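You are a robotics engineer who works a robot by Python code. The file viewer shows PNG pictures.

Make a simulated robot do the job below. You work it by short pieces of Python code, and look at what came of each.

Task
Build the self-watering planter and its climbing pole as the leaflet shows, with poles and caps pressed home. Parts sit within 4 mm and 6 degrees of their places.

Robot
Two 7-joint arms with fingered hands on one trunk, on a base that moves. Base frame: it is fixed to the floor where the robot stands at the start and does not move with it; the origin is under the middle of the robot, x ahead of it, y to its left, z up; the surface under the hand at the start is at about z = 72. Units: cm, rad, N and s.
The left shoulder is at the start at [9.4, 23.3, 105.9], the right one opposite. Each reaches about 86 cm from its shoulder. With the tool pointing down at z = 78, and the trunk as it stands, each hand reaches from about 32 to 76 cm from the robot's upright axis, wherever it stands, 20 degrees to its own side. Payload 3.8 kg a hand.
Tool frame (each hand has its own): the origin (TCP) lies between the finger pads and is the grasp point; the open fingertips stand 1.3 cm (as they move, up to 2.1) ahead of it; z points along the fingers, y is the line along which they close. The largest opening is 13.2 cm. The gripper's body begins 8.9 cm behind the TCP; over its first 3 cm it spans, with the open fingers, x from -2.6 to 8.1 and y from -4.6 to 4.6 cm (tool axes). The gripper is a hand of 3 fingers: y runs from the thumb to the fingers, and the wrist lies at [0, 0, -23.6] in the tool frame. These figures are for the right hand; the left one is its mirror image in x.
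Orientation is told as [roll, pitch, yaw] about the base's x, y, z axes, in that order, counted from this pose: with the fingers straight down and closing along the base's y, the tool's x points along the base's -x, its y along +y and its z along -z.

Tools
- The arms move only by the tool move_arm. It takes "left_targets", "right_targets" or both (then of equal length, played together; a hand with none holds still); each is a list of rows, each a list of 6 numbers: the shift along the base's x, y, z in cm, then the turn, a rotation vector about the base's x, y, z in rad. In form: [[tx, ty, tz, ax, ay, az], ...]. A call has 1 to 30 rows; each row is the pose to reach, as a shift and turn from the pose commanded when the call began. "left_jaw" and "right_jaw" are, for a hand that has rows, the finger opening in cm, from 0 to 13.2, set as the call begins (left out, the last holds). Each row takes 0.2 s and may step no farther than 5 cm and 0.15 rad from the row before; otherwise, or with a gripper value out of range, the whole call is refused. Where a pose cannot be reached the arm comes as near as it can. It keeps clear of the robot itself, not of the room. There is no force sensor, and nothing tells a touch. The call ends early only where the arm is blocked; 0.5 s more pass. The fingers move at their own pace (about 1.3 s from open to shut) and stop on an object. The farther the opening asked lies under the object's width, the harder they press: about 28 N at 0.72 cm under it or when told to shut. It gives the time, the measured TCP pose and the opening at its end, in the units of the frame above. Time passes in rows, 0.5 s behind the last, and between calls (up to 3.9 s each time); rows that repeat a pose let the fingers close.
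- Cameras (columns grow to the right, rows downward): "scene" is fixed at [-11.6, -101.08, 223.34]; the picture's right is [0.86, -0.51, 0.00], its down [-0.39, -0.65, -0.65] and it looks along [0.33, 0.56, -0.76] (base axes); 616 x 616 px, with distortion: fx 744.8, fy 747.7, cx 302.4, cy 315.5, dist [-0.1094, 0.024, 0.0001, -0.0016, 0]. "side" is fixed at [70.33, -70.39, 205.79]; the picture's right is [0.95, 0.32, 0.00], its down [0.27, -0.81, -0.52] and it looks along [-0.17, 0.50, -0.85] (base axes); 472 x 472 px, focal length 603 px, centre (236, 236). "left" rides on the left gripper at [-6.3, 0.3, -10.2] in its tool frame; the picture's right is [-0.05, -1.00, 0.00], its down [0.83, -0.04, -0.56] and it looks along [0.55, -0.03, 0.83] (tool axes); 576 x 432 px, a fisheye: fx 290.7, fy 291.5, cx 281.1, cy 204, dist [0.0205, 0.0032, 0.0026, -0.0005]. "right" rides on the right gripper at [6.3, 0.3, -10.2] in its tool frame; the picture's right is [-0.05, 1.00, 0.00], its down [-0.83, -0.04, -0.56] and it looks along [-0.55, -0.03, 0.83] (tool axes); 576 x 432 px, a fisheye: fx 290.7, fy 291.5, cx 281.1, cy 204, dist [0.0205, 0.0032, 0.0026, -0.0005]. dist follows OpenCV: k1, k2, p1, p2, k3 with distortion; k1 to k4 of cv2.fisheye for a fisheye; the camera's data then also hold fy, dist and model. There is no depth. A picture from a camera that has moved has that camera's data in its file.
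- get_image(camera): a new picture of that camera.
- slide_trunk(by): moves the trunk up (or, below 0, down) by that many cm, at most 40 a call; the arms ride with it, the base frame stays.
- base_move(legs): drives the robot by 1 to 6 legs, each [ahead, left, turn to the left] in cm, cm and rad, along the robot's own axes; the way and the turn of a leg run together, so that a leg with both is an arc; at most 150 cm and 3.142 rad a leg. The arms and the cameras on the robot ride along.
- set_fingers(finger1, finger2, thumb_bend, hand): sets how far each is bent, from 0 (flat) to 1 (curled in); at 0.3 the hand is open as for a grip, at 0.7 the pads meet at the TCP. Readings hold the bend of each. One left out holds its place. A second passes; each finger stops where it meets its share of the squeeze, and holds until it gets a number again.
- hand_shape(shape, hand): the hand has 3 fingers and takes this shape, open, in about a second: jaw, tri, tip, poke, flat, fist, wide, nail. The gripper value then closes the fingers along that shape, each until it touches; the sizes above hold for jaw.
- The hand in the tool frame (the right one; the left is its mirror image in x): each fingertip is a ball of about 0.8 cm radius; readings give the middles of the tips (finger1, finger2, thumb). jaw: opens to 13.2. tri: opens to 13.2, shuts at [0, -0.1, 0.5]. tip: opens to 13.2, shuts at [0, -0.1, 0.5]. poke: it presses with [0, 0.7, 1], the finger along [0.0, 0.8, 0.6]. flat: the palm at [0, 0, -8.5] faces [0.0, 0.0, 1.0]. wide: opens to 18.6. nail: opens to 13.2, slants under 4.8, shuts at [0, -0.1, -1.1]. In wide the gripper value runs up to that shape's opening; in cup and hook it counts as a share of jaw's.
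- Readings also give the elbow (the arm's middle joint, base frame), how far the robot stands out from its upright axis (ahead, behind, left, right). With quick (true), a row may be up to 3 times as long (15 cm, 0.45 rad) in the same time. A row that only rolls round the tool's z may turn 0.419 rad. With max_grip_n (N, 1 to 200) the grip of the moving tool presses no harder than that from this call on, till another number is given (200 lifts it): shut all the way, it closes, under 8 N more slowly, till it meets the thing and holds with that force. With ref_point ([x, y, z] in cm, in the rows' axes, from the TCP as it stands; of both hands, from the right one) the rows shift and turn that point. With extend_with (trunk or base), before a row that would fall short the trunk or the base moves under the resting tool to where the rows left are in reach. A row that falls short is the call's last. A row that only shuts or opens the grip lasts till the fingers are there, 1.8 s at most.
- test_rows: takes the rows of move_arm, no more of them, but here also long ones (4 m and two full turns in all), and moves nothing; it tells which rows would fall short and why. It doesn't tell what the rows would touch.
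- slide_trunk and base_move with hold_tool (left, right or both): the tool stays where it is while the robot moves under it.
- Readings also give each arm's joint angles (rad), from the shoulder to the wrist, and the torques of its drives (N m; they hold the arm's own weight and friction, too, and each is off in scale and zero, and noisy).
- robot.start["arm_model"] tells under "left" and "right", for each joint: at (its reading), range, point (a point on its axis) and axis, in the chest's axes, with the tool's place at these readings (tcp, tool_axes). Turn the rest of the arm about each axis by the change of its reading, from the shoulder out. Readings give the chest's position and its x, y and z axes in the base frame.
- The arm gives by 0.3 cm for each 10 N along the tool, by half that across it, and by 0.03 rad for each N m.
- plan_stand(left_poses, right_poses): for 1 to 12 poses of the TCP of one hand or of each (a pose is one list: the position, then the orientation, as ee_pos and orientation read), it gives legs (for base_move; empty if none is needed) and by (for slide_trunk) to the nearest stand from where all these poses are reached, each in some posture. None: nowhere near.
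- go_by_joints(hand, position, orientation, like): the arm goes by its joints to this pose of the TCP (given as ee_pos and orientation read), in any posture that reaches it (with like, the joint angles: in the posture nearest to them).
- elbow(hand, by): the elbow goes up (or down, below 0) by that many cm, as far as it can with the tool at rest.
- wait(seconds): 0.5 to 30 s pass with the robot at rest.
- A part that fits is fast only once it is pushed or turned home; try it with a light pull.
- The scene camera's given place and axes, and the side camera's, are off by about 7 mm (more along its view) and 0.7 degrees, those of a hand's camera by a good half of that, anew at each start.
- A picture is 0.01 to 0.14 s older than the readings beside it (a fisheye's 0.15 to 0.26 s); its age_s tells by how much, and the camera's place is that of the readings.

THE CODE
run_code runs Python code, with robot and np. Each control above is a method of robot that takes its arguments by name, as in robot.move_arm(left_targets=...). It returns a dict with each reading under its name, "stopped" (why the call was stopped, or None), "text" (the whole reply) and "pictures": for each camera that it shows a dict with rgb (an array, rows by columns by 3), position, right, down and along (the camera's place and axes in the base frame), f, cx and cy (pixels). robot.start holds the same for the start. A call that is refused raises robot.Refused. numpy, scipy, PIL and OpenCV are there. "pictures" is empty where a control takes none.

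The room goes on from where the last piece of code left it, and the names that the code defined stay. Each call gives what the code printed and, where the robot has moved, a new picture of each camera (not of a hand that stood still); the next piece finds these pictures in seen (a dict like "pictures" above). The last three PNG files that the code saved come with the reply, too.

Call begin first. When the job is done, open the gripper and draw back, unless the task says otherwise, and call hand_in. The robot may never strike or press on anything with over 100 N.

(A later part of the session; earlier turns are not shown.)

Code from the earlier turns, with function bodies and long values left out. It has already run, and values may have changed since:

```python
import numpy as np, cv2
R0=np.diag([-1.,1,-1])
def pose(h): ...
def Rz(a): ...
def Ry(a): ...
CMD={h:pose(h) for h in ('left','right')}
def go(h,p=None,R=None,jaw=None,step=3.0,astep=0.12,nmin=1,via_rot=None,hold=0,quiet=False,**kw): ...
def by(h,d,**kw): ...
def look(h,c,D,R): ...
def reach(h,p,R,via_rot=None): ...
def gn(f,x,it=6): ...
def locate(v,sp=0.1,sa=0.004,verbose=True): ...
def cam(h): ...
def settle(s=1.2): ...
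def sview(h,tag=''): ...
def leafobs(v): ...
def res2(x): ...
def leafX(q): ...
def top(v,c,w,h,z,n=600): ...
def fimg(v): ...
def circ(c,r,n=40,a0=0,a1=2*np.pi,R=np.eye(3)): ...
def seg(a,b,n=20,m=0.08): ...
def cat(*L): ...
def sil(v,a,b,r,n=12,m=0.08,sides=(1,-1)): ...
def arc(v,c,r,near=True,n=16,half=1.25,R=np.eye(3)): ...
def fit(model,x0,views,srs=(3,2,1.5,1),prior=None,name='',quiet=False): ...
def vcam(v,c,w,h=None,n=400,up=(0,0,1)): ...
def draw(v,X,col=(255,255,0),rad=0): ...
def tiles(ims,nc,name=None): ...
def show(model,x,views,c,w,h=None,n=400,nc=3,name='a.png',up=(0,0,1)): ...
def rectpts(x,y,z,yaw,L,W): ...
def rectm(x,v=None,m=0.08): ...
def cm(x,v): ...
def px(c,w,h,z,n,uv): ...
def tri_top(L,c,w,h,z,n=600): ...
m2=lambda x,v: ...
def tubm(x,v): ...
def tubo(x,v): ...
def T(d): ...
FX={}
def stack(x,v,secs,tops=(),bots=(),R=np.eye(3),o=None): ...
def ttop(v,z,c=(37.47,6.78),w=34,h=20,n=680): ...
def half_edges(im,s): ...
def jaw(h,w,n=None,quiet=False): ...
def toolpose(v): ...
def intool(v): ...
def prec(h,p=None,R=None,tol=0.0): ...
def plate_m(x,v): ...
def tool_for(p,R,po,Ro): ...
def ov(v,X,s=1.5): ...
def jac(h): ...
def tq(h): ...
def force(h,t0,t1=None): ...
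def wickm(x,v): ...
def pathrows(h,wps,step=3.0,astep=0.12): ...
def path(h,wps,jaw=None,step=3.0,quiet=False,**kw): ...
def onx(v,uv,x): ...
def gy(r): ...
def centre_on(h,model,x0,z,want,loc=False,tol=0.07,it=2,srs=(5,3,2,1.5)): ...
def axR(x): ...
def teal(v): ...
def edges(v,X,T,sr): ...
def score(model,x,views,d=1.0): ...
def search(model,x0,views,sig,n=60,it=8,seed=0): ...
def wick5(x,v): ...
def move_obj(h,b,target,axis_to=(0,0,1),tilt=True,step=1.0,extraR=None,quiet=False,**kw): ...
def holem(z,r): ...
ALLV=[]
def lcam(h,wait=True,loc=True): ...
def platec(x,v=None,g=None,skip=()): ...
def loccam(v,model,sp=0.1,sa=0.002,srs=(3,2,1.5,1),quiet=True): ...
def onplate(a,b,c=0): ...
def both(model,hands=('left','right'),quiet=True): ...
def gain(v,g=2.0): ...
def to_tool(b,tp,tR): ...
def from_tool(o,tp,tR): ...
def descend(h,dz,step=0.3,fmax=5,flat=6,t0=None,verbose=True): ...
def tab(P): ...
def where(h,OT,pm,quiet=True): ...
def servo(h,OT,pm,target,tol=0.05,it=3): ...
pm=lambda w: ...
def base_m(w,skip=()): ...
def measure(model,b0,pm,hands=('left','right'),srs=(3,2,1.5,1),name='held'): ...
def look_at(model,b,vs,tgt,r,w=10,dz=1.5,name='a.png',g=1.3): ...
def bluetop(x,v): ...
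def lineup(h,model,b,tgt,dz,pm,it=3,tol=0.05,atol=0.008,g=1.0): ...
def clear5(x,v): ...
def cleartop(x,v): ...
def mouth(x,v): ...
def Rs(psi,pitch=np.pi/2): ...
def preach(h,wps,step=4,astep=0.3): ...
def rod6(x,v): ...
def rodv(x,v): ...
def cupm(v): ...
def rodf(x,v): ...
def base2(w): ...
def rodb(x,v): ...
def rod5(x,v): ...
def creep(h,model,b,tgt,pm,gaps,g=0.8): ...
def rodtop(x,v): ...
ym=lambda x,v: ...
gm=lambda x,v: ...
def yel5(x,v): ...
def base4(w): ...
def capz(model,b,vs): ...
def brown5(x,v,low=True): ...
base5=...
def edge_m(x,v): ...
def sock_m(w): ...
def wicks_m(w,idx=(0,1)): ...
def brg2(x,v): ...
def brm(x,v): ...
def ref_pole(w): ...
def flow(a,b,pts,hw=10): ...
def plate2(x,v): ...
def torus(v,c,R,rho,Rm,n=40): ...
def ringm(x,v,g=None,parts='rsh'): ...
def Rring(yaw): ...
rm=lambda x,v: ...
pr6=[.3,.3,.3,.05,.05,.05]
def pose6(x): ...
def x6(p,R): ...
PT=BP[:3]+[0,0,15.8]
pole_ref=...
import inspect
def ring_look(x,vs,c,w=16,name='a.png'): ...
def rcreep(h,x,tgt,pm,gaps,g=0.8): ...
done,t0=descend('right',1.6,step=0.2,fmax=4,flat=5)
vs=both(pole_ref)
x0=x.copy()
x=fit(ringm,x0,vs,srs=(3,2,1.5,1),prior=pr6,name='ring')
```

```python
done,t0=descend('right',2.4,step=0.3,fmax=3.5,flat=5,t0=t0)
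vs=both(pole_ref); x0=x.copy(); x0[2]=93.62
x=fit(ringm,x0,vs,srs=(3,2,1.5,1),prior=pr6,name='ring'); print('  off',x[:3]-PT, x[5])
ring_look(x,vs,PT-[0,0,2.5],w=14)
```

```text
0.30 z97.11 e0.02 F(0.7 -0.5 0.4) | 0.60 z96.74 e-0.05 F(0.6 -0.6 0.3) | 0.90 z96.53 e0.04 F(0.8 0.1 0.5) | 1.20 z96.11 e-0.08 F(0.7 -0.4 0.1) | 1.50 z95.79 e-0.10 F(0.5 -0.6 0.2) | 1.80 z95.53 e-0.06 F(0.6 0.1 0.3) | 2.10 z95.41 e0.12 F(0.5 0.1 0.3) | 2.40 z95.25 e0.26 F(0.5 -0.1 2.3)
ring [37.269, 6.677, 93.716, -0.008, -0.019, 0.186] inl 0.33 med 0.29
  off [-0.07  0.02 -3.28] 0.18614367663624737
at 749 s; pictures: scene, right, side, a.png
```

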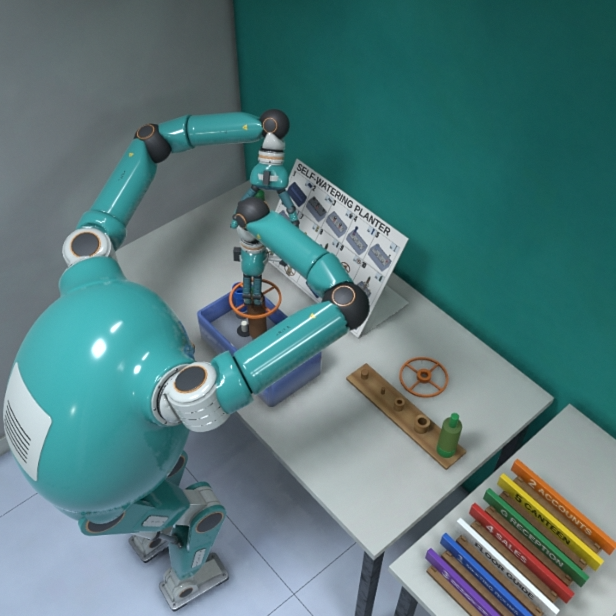

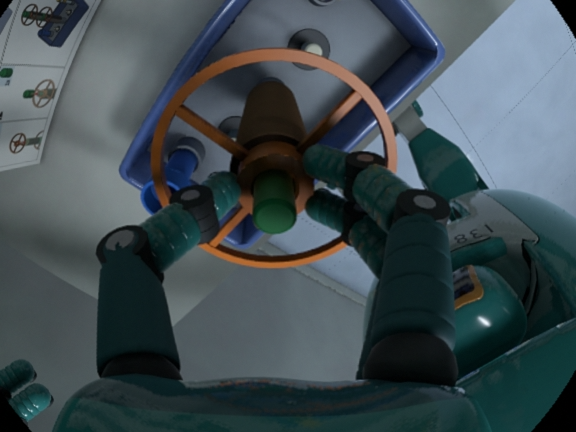

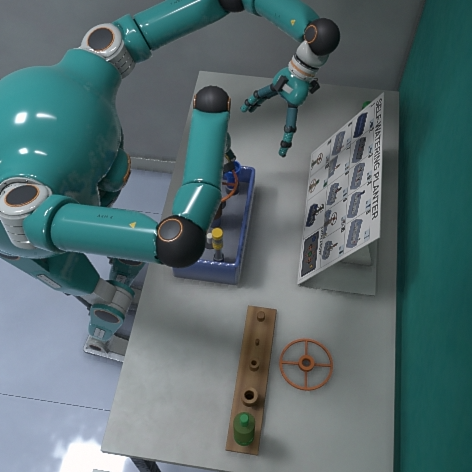

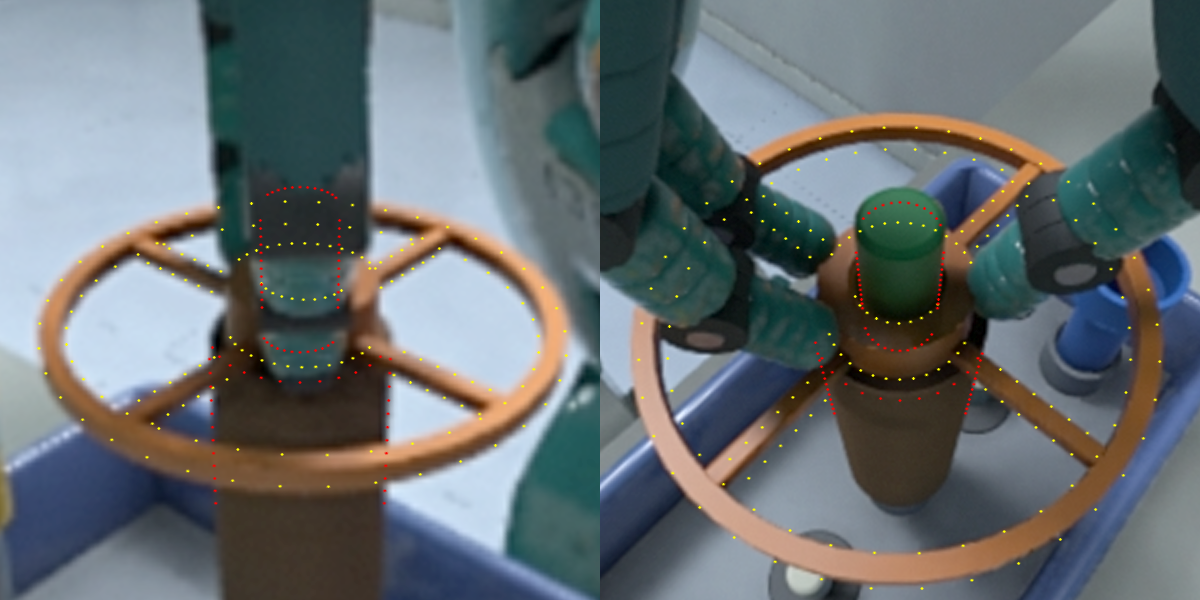

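```python
by('right',[0,0,0.1],quiet=True)
jaw('right',4.8); 
by('right',[0,0,2.0],step=0.7,quiet=True)
jaw('right',7)
by('right',[0,0,4.0],step=2,quiet=True)
settle(); vs=[lcam(h,False,False) for h in ('left','right')]
x0=np.r_[PT[:2],93.62,0,0,0.18]
ring_look(x0,vs,PT-[0,0,2.5],w=14)
```

```text
right gap 4.78 tips [[1.16, 3.08, 0.49], [-1.27, 3.05, 0.5], [0.03, -3.27, 0.37]] bend [0.56, 0.56, 0.55]
right gap 6.92 tips [[1.16, 4.13, 0.51], [-1.2, 4.26, 0.51], [-0.03, -4.42, 0.39]] bend [0.49, 0.49, 0.49]
at 755 s; pictures: scene, right, side, a.png
```

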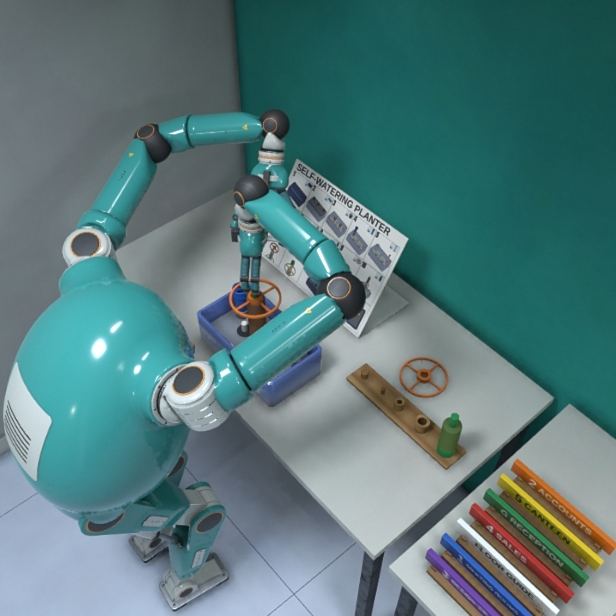

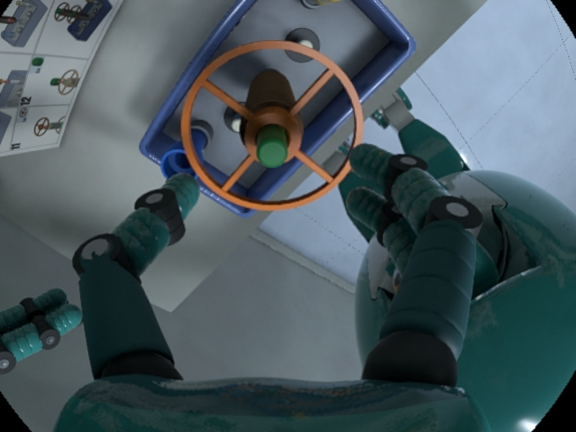

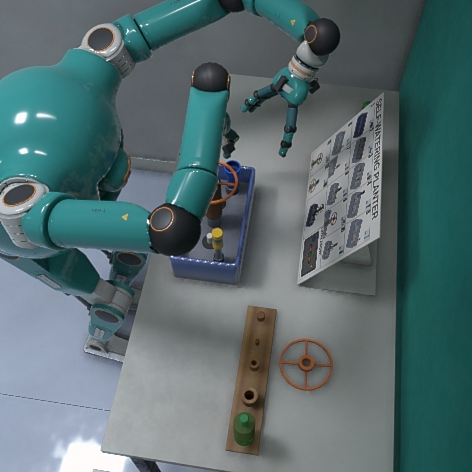

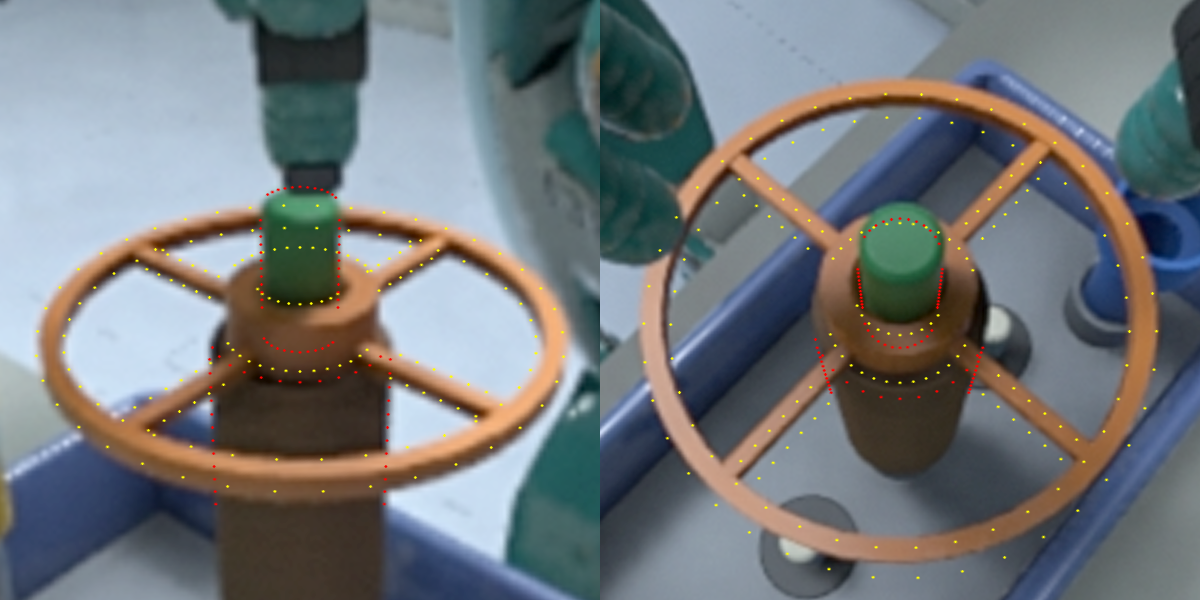

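```python
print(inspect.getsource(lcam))
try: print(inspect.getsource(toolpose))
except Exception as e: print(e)
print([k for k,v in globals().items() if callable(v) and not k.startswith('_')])
print(pose('right'),CMD['right'])
```

```text
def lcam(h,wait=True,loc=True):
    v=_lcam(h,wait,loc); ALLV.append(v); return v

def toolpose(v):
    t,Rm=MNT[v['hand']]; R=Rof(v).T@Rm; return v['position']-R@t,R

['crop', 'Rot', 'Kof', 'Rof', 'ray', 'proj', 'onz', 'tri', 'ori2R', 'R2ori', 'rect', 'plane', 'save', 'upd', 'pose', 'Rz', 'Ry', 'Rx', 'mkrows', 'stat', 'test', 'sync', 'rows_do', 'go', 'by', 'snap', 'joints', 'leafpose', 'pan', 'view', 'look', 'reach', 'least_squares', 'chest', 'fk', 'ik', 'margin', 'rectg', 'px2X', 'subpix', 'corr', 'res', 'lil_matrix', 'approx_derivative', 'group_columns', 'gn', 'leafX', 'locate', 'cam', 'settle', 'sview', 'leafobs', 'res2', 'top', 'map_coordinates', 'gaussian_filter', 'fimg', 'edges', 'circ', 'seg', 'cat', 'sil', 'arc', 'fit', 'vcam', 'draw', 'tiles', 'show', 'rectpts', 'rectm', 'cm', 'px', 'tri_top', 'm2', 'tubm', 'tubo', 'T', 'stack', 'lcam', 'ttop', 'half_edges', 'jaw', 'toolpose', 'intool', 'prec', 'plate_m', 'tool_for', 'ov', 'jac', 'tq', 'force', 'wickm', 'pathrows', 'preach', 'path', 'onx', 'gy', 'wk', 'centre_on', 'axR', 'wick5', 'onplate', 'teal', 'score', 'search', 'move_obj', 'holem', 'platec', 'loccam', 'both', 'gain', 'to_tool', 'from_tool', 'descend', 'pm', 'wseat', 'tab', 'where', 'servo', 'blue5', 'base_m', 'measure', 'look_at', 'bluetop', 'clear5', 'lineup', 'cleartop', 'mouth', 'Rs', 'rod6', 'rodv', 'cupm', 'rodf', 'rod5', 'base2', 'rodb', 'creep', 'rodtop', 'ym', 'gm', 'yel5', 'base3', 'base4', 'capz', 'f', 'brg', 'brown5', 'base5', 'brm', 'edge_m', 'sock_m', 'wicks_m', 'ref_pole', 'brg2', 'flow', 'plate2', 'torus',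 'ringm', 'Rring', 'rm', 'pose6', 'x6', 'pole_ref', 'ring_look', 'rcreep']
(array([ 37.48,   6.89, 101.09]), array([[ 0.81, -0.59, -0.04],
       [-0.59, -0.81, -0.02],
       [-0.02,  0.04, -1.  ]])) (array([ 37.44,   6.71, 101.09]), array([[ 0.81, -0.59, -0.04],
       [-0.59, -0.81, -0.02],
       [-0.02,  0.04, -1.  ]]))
at 755 s; pictures: none, as the robot has not moved
```

```python
vs=[lcam(h,False,False) for h in ('left','right')]
for v in vs:
    w,c=loccam(v,base5,sp=0.2,sa=0.01,srs=(8,5,3,2,1.5),quiet=False)
tiles([draw(gain(vcam(v,np.array([37.3,6.7,86]),40,40,700),1.3),base5(v)[0]) for v in vs],2,'a.png')
```

```text
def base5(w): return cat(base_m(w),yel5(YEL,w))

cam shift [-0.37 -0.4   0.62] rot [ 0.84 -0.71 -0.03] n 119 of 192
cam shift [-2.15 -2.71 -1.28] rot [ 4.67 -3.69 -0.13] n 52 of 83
at 755 s; pictures: a.png
```

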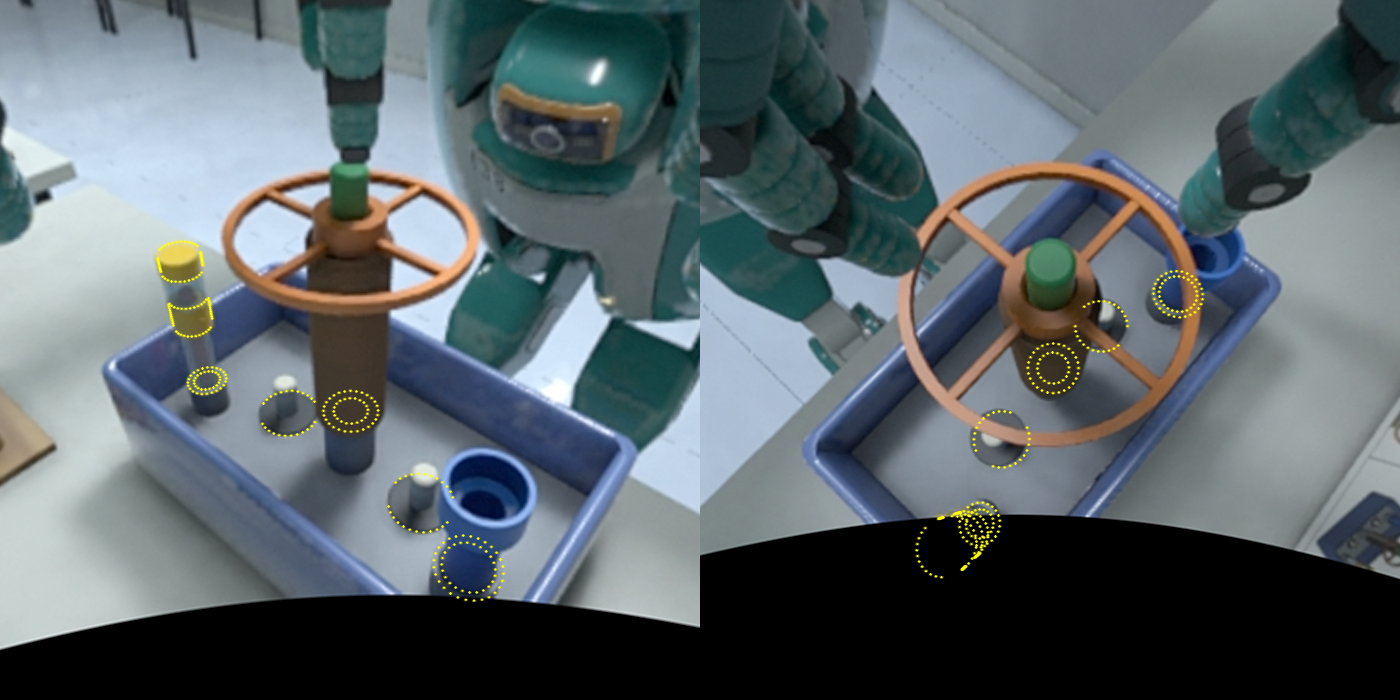

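```python
def rp(x,v):
    o=np.array(x[:3]); 
    return cat(ringm(x,v), stack(np.r_[o-[0,0,12.42],x[3:5]],v,[(14.0,15.6,0.87)],[(15.75,0.8)],[],R=axR(x),o=o-axR(x)@np.array([0,0,12.42])) )
x0=np.r_[PT[:2],93.62,0,0,0.18]
xr=fit(ringm,x0,vs,srs=(8,5,3,2,1.5,1),prior=[.5,.5,.5,.03,.03,.1],name='ring both')
for v in vs: fit(ringm,x0,[v],srs=(8,5,3,2,1.5,1),prior=[.5,.5,.5,.03,.03,.1],name='ring '+v['hand'])
by('right',[0,0,3],quiet=True)
v2=lcam('right',True,False)
fit(ringm,x0,[v2],srs=(8,5,3,2,1.5,1),prior=[.5,.5,.5,.03,.03,.1],name='ring right 2')
print(pose('right')[0],CMD['right'][0])
ring_look(x0,[vs[0],v2],PT-[0,0,2.5],w=14)
```

```text
ring both [37.125, 6.816, 93.52, -0.018, -0.058, 0.165] inl 0.31 med 0.30
ring left [37.413, 6.825, 93.622, -0.002, 0.005, 0.169] inl 0.54 med 0.23
ring right [37.155, 6.752, 93.903, 0.015, -0.004, 0.17] inl 0.61 med 0.23
ring right 2 [37.133, 6.883, 93.857, 0.022, -0.0, 0.172] inl 0.63 med 0.26
[ 37.41   6.71 103.98] [ 37.44   6.71 104.09]
at 757 s; pictures: scene, right, side, a.png
```

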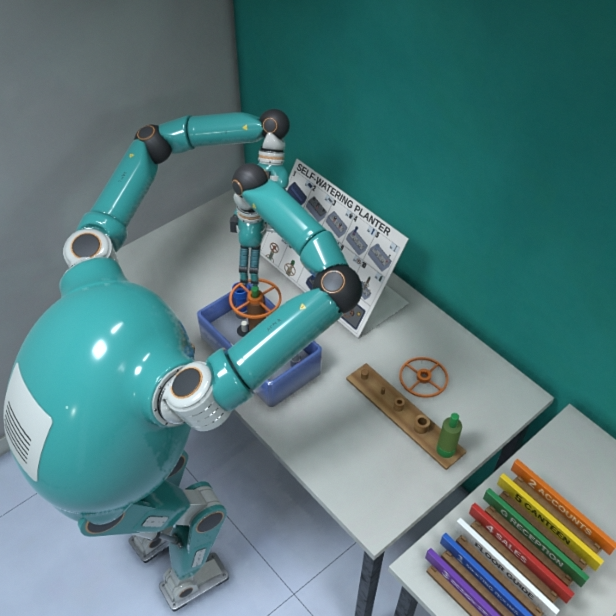

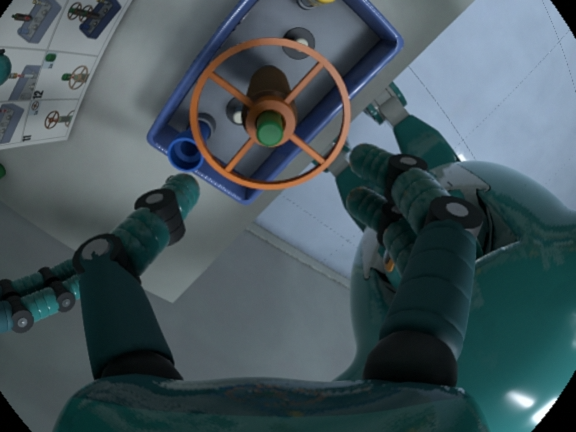

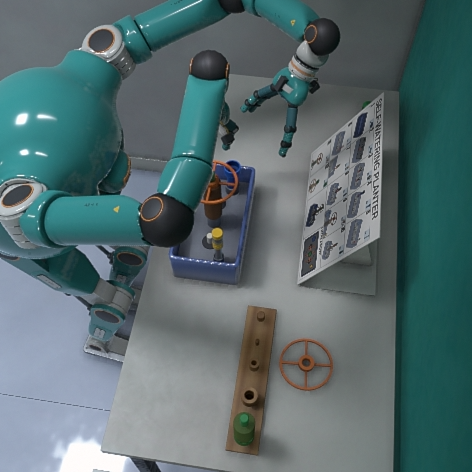

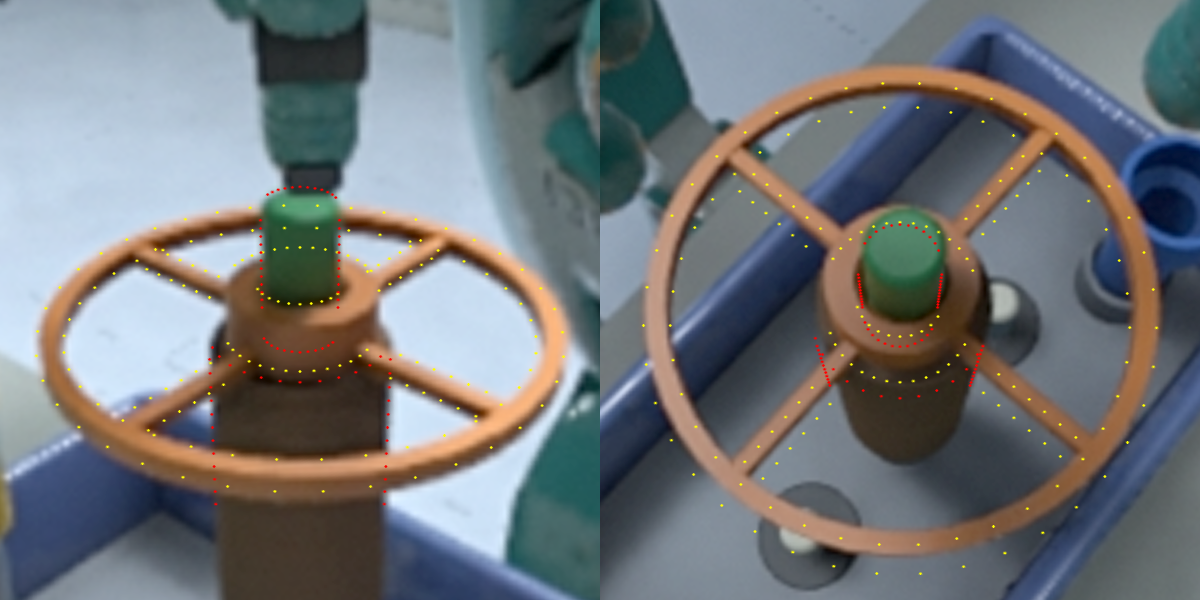

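```python
rv=[v for v in ALLV if v['hand']=='right'][-12:]
print([np.round(v['position'],2) for v in rv])
tiles([draw(gain(vcam(v,PT-[0,0,1.5],8,8,300),1.3),pole_ref(v)[0],(255,0,0)) for v in rv],4,'a.png')
lv=[v for v in ALLV if v['hand']=='left'][-8:]
tiles([draw(gain(vcam(v,PT-[0,0,1.5],8,8,300),1.3),pole_ref(v)[0],(255,0,0)) for v in lv],4,'b.png')
```

```text
[array([ 42.07, -25.51,  84.79]), array([ 42.06, -25.53,  84.83]), array([ 42.25, -25.5 ,  86.45]), array([ 42.93,   2.44, 111.47]), array([ 42.93,   2.45, 111.42]), array([ 42.79,   2.52, 110.51]), array([ 42.74,   2.53, 109.91]), array([ 42.77,   2.48, 108.3 ]), array([ 42.72,   2.41, 106.17]), array([ 42.69,   2.43, 112.1 ]), array([ 42.69,   2.43, 112.1 ]), array([ 42.55,   2.45, 114.98])]
at 757 s; pictures: a.png, b.png
```

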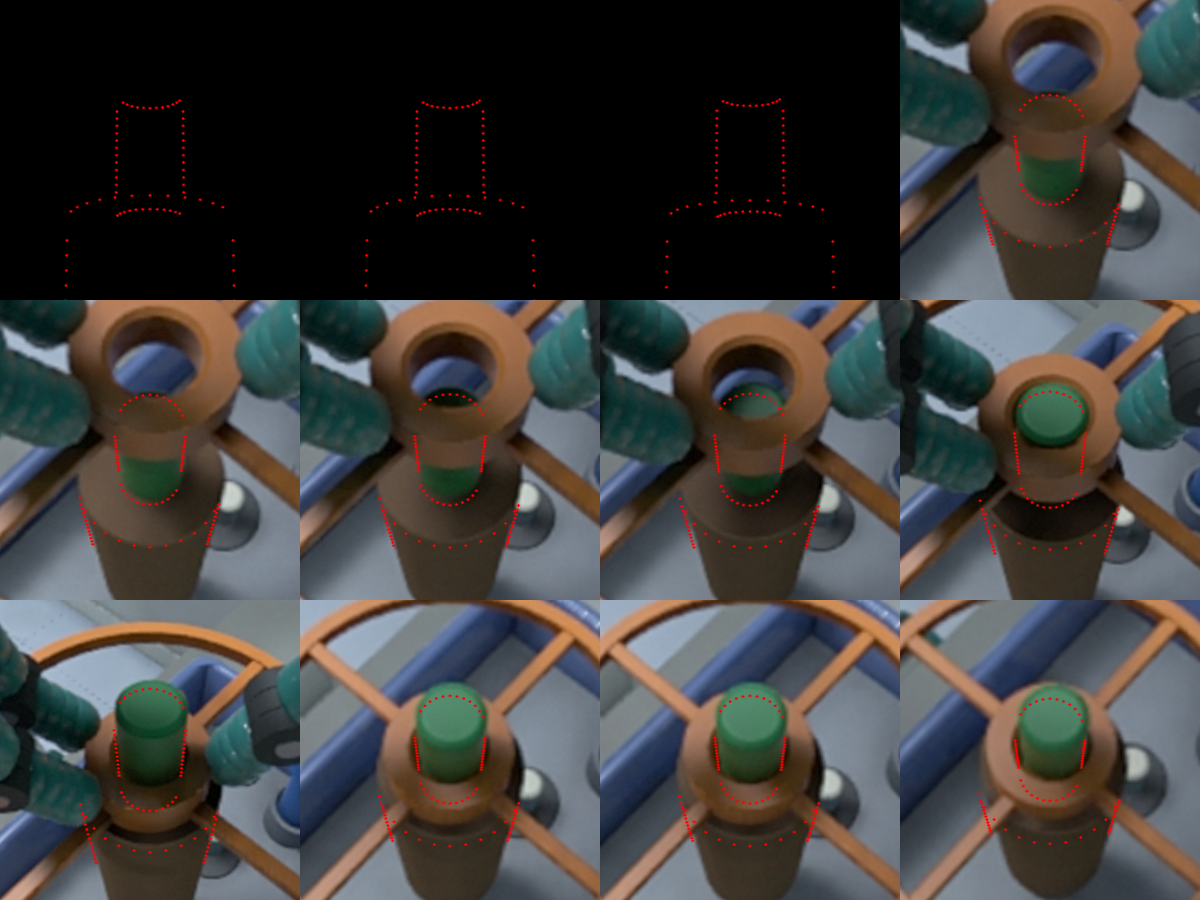

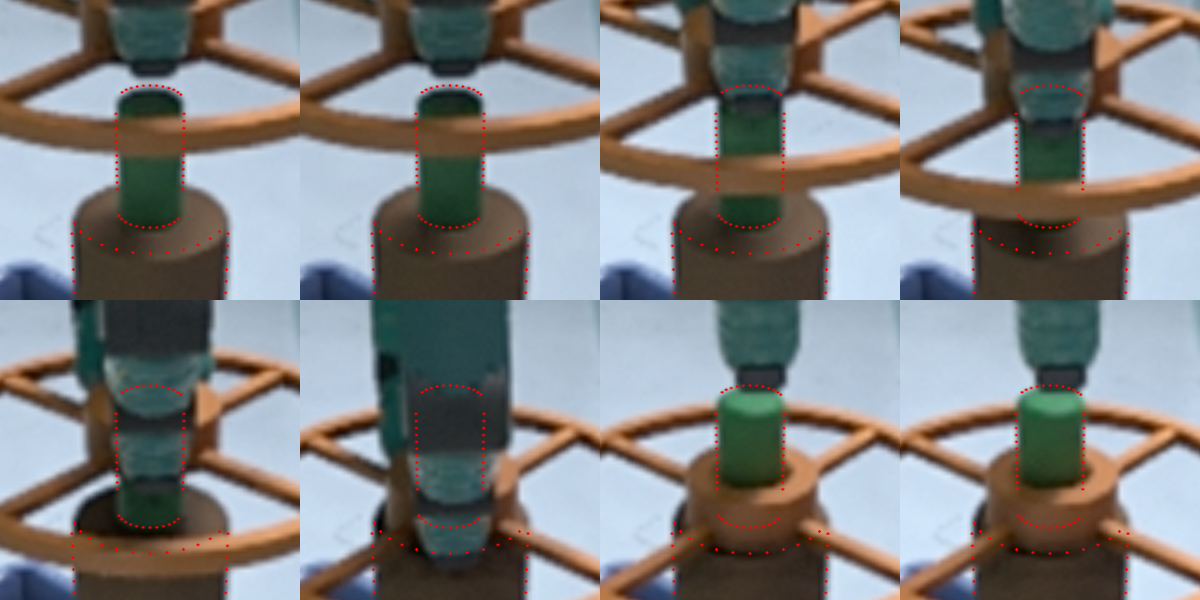

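```python
R1X=np.r_[PT[:2],93.62,0,0,0.17]
G=FX['green']
for yaw in (0.18,0.96,1.75,2.53,3.32):
    R=Rz(yaw)@R0
    print(yaw, preach('right',[(np.array([45,-15,106.]),R),(np.array([G[0],G[1],92]),R),(np.array([G[0],G[1],82.9]),R)]), preach('right',[(np.array([37.3,6.7,110]),R),(np.array([37.3,6.7,104.5]),R)]))
```

```text
0.18 True True
0.96 True True
1.75 True True
2.53 True True
3.32 True True
at 757 s; pictures: scene, side
```

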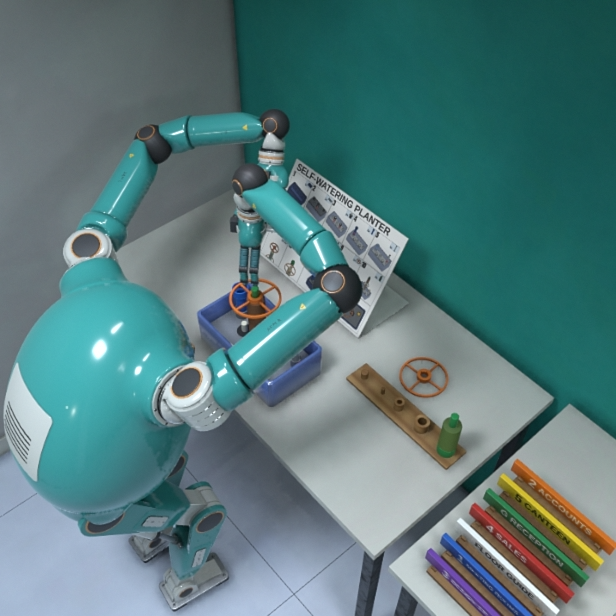

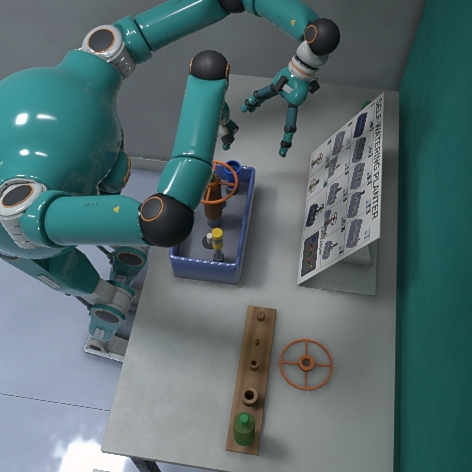

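```python
Rg=Rz(2.53)@R0
path('right',[(np.array([45,-15,105.]),Rg),(np.array([G[0],G[1],96]),Rg),(np.array([G[0],G[1],91]),Rg)],jaw=7.5)
v=lcam('right',True,False)
GG=dict(R=2.15,hs=10.44,r=0.82,ht=13.93)
def green5(x,v,low=True,up=True):
    g=GG; secs=[(0.15,g['hs']/2,g['R']),(g['hs']/2,g['hs']-.2,g['R'])]+([(g['hs']+.4,g['ht']-.25,g['r'])] if up else [])
    return stack(x,v,secs,[(g['hs'],g['R']-.02)]+([(g['ht'],g['r']-.06)] if up else []),([(0,g['R']-.02)] if low else [])+([(g['hs'],g['r'])] if up else []),R=axR(x),o=np.array(x[:3]))
g0=np.r_[G[0],G[1],73.21,0,0]
gx=fit(green5,g0,[v],srs=(6,4,3,2,1.5),prior=[.5,.5,.1,.01,.01],name='green')
tiles([draw(draw(gain(vcam(v,np.array([G[0],G[1],81]),16,16,600),1.3),green5(gx,v)[0]),green5(g0,v)[0],(255,0,0))],1,'a.png')
```

```text
right at [ 61.08 -40.05  91.02] err [ 0.05 -0.07  0.02] aerr [-0.1  0.   0.2] gap 7.49 t 761.6
green [61.278, -40.198, 73.405, -0.002, -0.005] inl 0.62 med 0.28
at 763 s; pictures: scene, right, side, a.png
```

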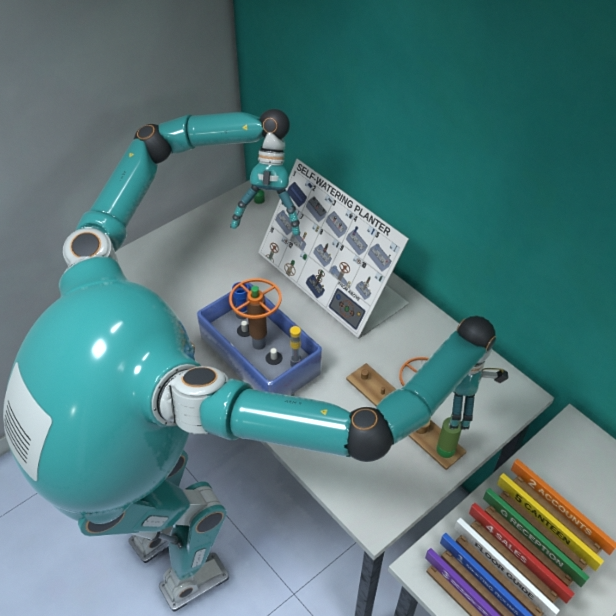

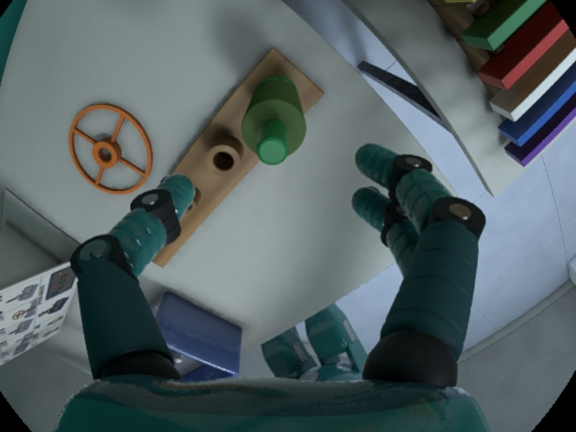

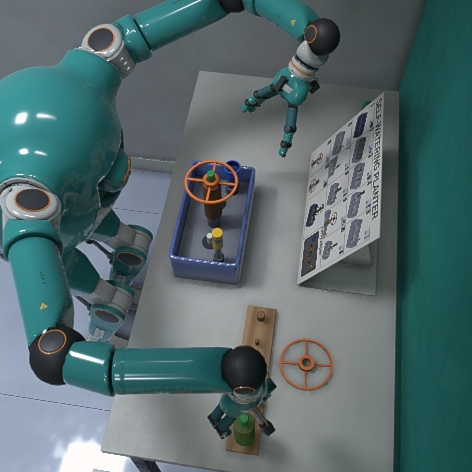

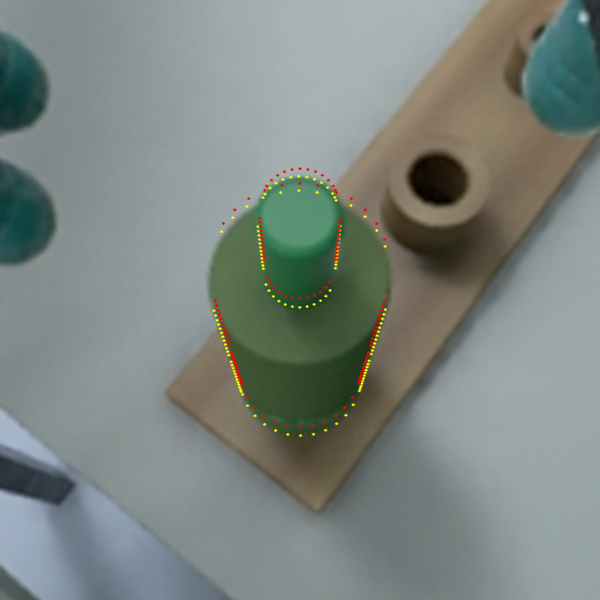

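```python
gv=[v]
c=np.array([G[0],G[1],81.])
for R in (Rz(0.96)@R0@Ry(0.0), ):
    p=np.array([G[0],G[1],91.5]); go('right',p,R); gv.append(lcam('right',True,False))
# a slanted view
R=Rz(0.96)@Ry(-0.55)@R0; p=look('right',c,22,R); print(p,reach('right',p,R))
R2_=Rz(0.96)@Ry(0.55)@R0; p2=look('right',c,22,R2_); print(p2,reach('right',p2,R2_))
```

```text
right at [ 61.06 -39.99  91.39] err [ 0.03 -0.01 -0.11] aerr [0. 0. 0.] gap 7.49 t 766.1
[ 55.48 -47.28  84.84] True
[ 60.32 -40.38  90.9 ] True
at 767 s; pictures: scene, right, side
```

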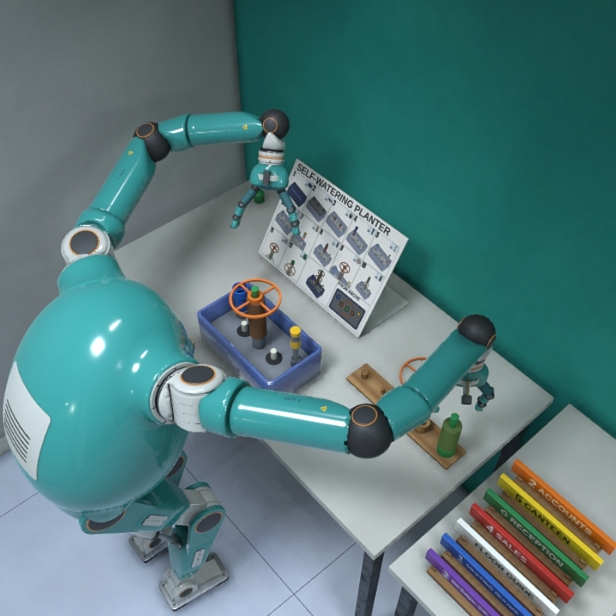

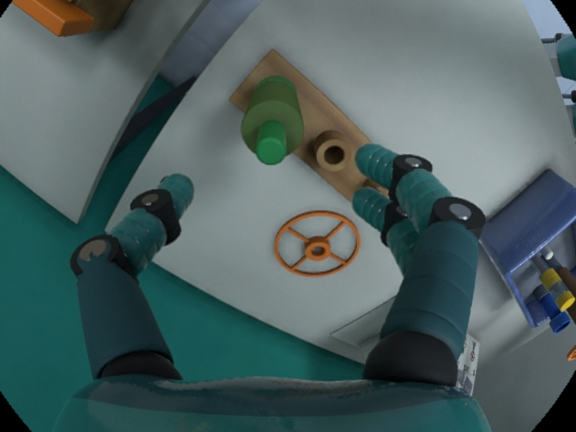

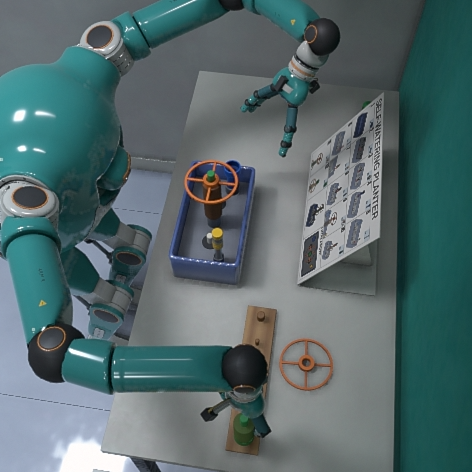

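```python
R=Rz(0.96)@Ry(-0.55)@R0; p=look('right',c,22,R)+[0,0,0.5]
path('right',[(np.r_[p[:2],92],R),(p,R)]); gv.append(lcam('right',True,False))
def grg(x,v): return stack(x,v,[(0.15,5,x[3]),(5,x[4]-.2,x[3]),(x[4]+.5,x[6]-.25,x[5])],[(x[4],x[3]),(x[6],x[5]-.07)],[(0,x[3]),(x[4],x[5]),(x[4],x[3])],o=np.array(x[:3]))
gq=fit(grg,np.r_[61.1,-40.05,73.21,2.15,10.3,0.85,13.9],gv,srs=(6,4,3,2,1.5),prior=[.5,.5,.5,.1,.5,.1,.5],name='green')
tiles([draw(gain(vcam(v,np.array([G[0],G[1],80.5]),18,18,600),1.3),grg(gq,v)[0]) for v in gv],3,'a.png')
```

```text
right at [ 55.58 -47.26  85.17] err [ 0.1   0.02 -0.17] aerr [0.  0.2 0.1] gap 7.49 t 769.2
green [61.18, -40.108, 72.946, 2.167, 10.551, 0.877, 14.268] inl 0.48 med 0.40
at 770 s; pictures: scene, right, side, a.png
```

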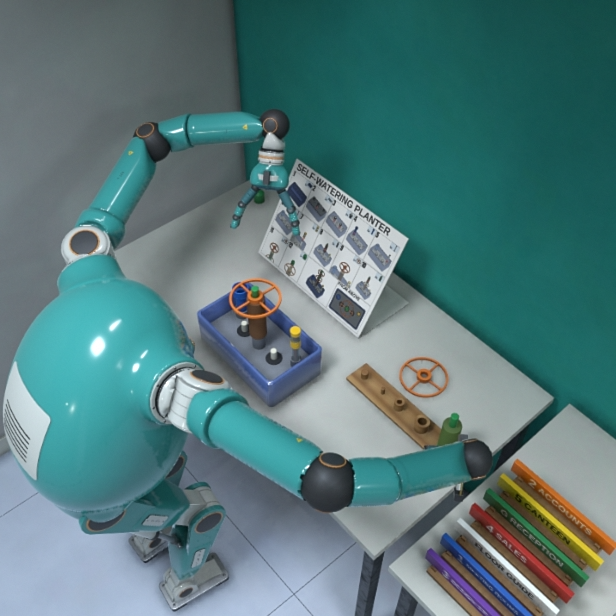

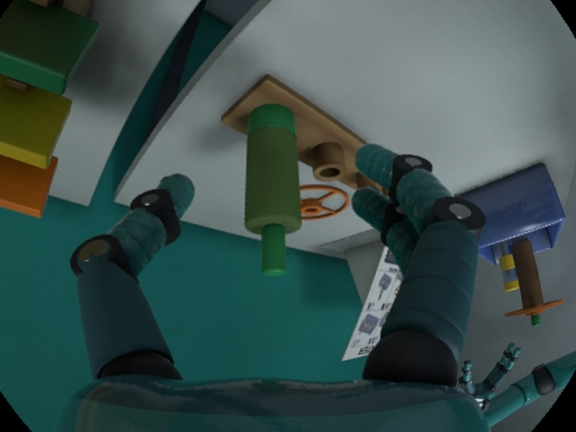

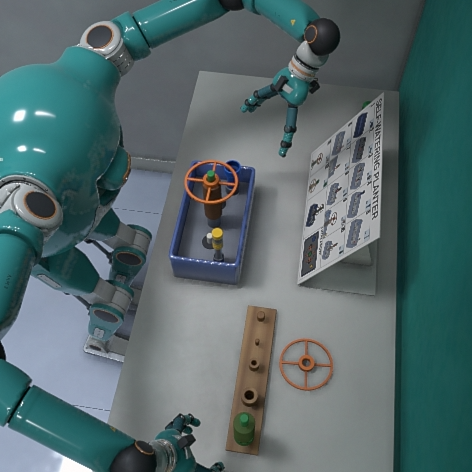

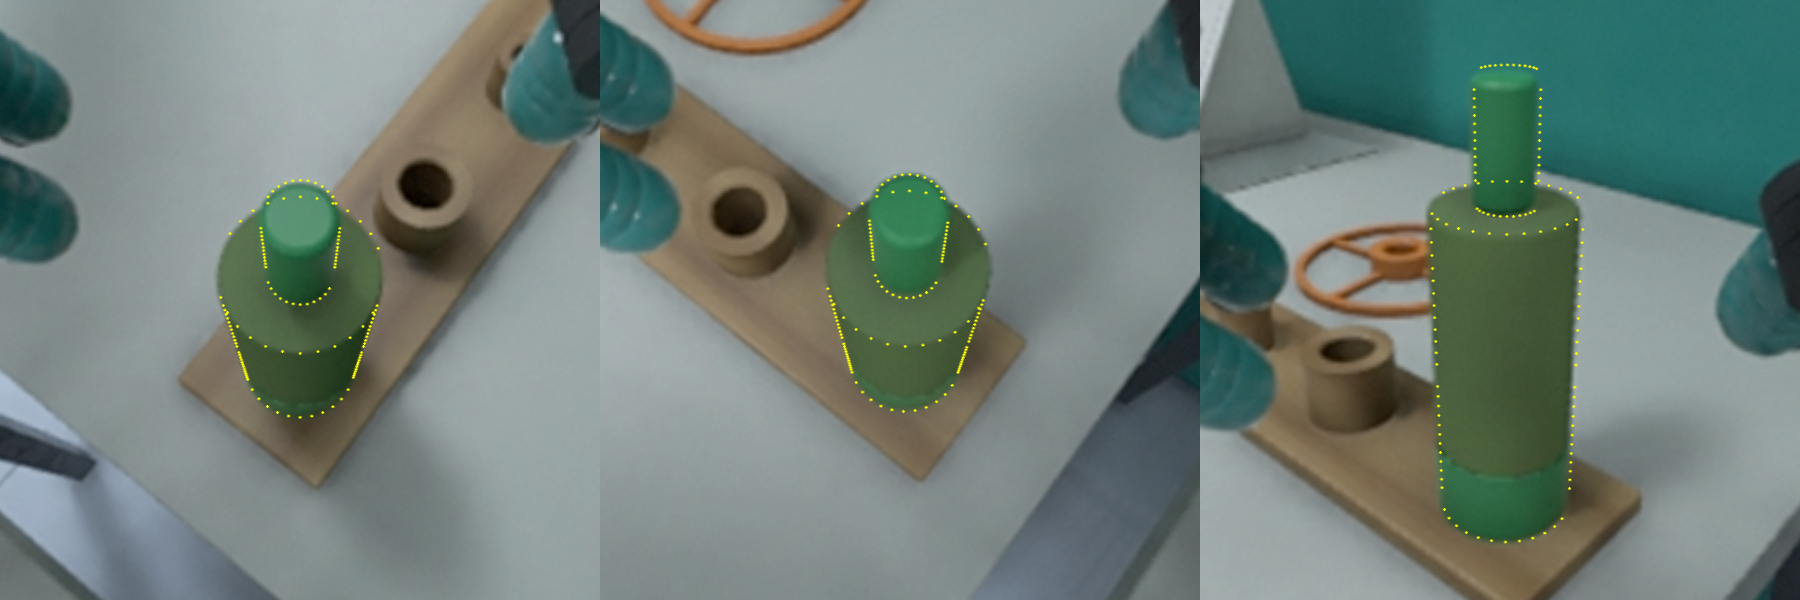

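```python
gq3=fit(grg,gq,[gv[2]],srs=(4,3,2,1.5,1),prior=[.15,.15,.5,.01,.5,.1,.5],name='green3')
tiles([draw(gain(vcam(gv[2],np.array([G[0],G[1],z]),8,8,600),1.5),grg(gq3,gv[2])[0]) for z in (75,85)],2,'a.png')
path('right',[(np.r_[p[:2],92],R),(np.array([61.18,-40.1,92]),Rg)])
```

```text
green3 [61.123, -40.027, 72.914, 2.166, 10.516, 0.858, 14.268] inl 0.55 med 0.18
right at [ 61.22 -40.1   91.95] err [ 0.04  0.   -0.05] aerr [-0.1  0.1  0.1] gap 7.49 t 774.2
at 774 s; pictures: scene, right, side, a.png
```

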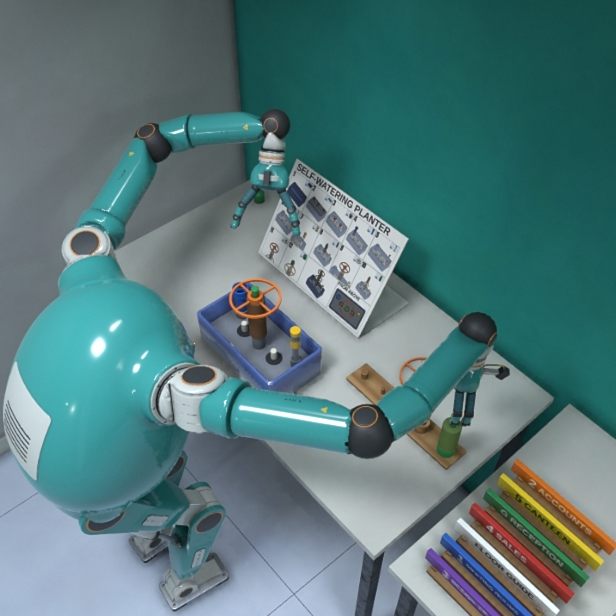

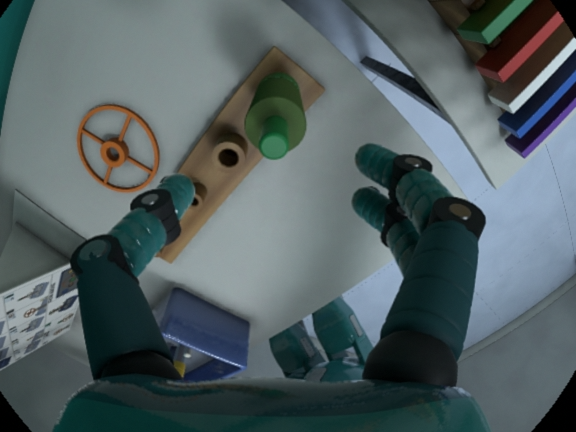

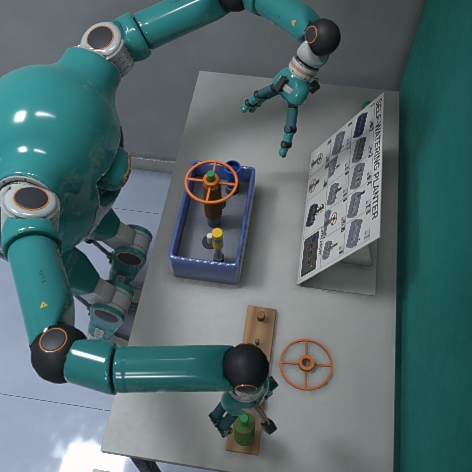

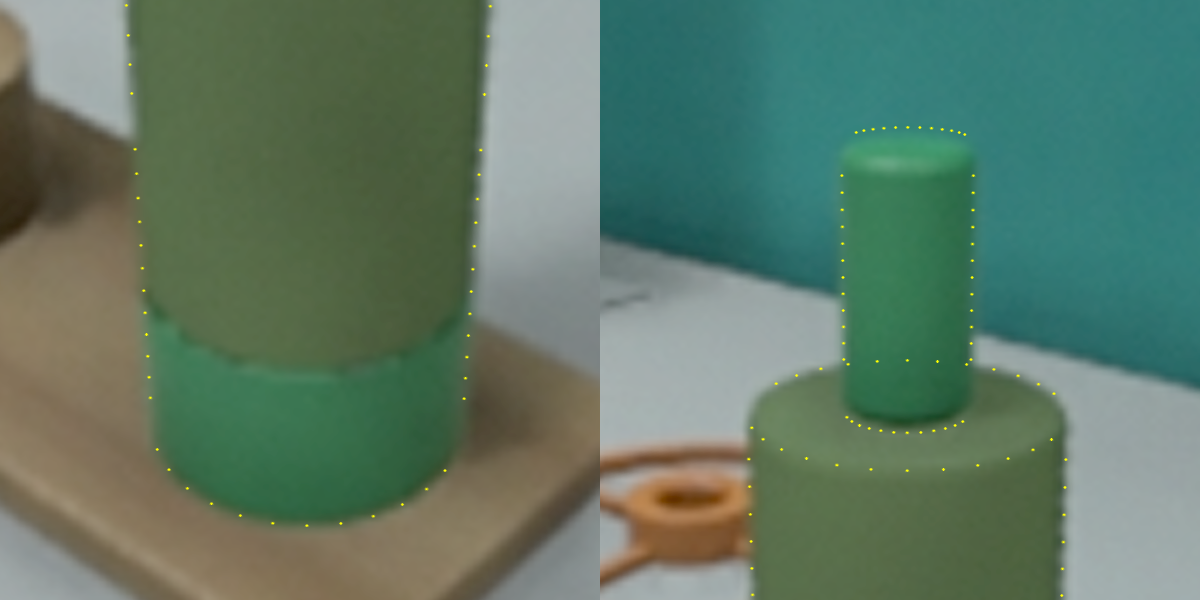

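```python
GG.update(R=2.16,hs=10.58,r=0.86,ht=14.12)
def green5(x,v,low=True,up=True):
    g=GG; secs=[(0.15,g['hs']/2,g['R']),(g['hs']/2,g['hs']-.2,g['R'])]+([(g['hs']+.4,g['ht']-.3,g['r'])] if up else [])
    return stack(x,v,secs,[(g['hs']-.03,g['R']-.02)]+([(g['ht']-.05,g['r']-.05)] if up else []),([(0,g['R']-.02)] if low else [])+([(g['hs'],g['r'])] if up else []),R=axR(x),o=np.array(x[:3]))
g2=lambda x,v: green5(np.r_[x[:2],72.97,0,0],v)
go('right',np.array([61.18,-40.1,86.5]),Rg,quiet=True)
v,w=centre_on('right',g2,np.array([61.18,-40.1]),83.0,np.array([0,gy(2.16)]),srs=(6,4,3,2,1.5),it=1)
by('right',[0,0,82.75-CMD['right'][0][2]],step=1.5,quiet=True)
v,w=centre_on('right',g2,w,82.3,np.array([0,gy(2.16)]),srs=(6,4,3,2,1.5),it=2)
tiles([draw(gain(vcam(v,np.r_[w[:2],83],12,12,700),1.3),g2(w,v)[0])],1,'a.png')
```

```text
obj [ 61.02 -40.04] in tool [ 0.23 -0.01  3.42] tool z 86.42
obj [ 61.12 -40.08] in tool [-0.01  0.14  3.36] tool z 86.36
obj [ 60.99 -40.07] in tool [-0.03  0.25  0.49] tool z 82.79
obj [ 61.05 -40.08] in tool [0.06 0.11 0.45] tool z 82.75
at 782 s; pictures: scene, right, side, a.png
```

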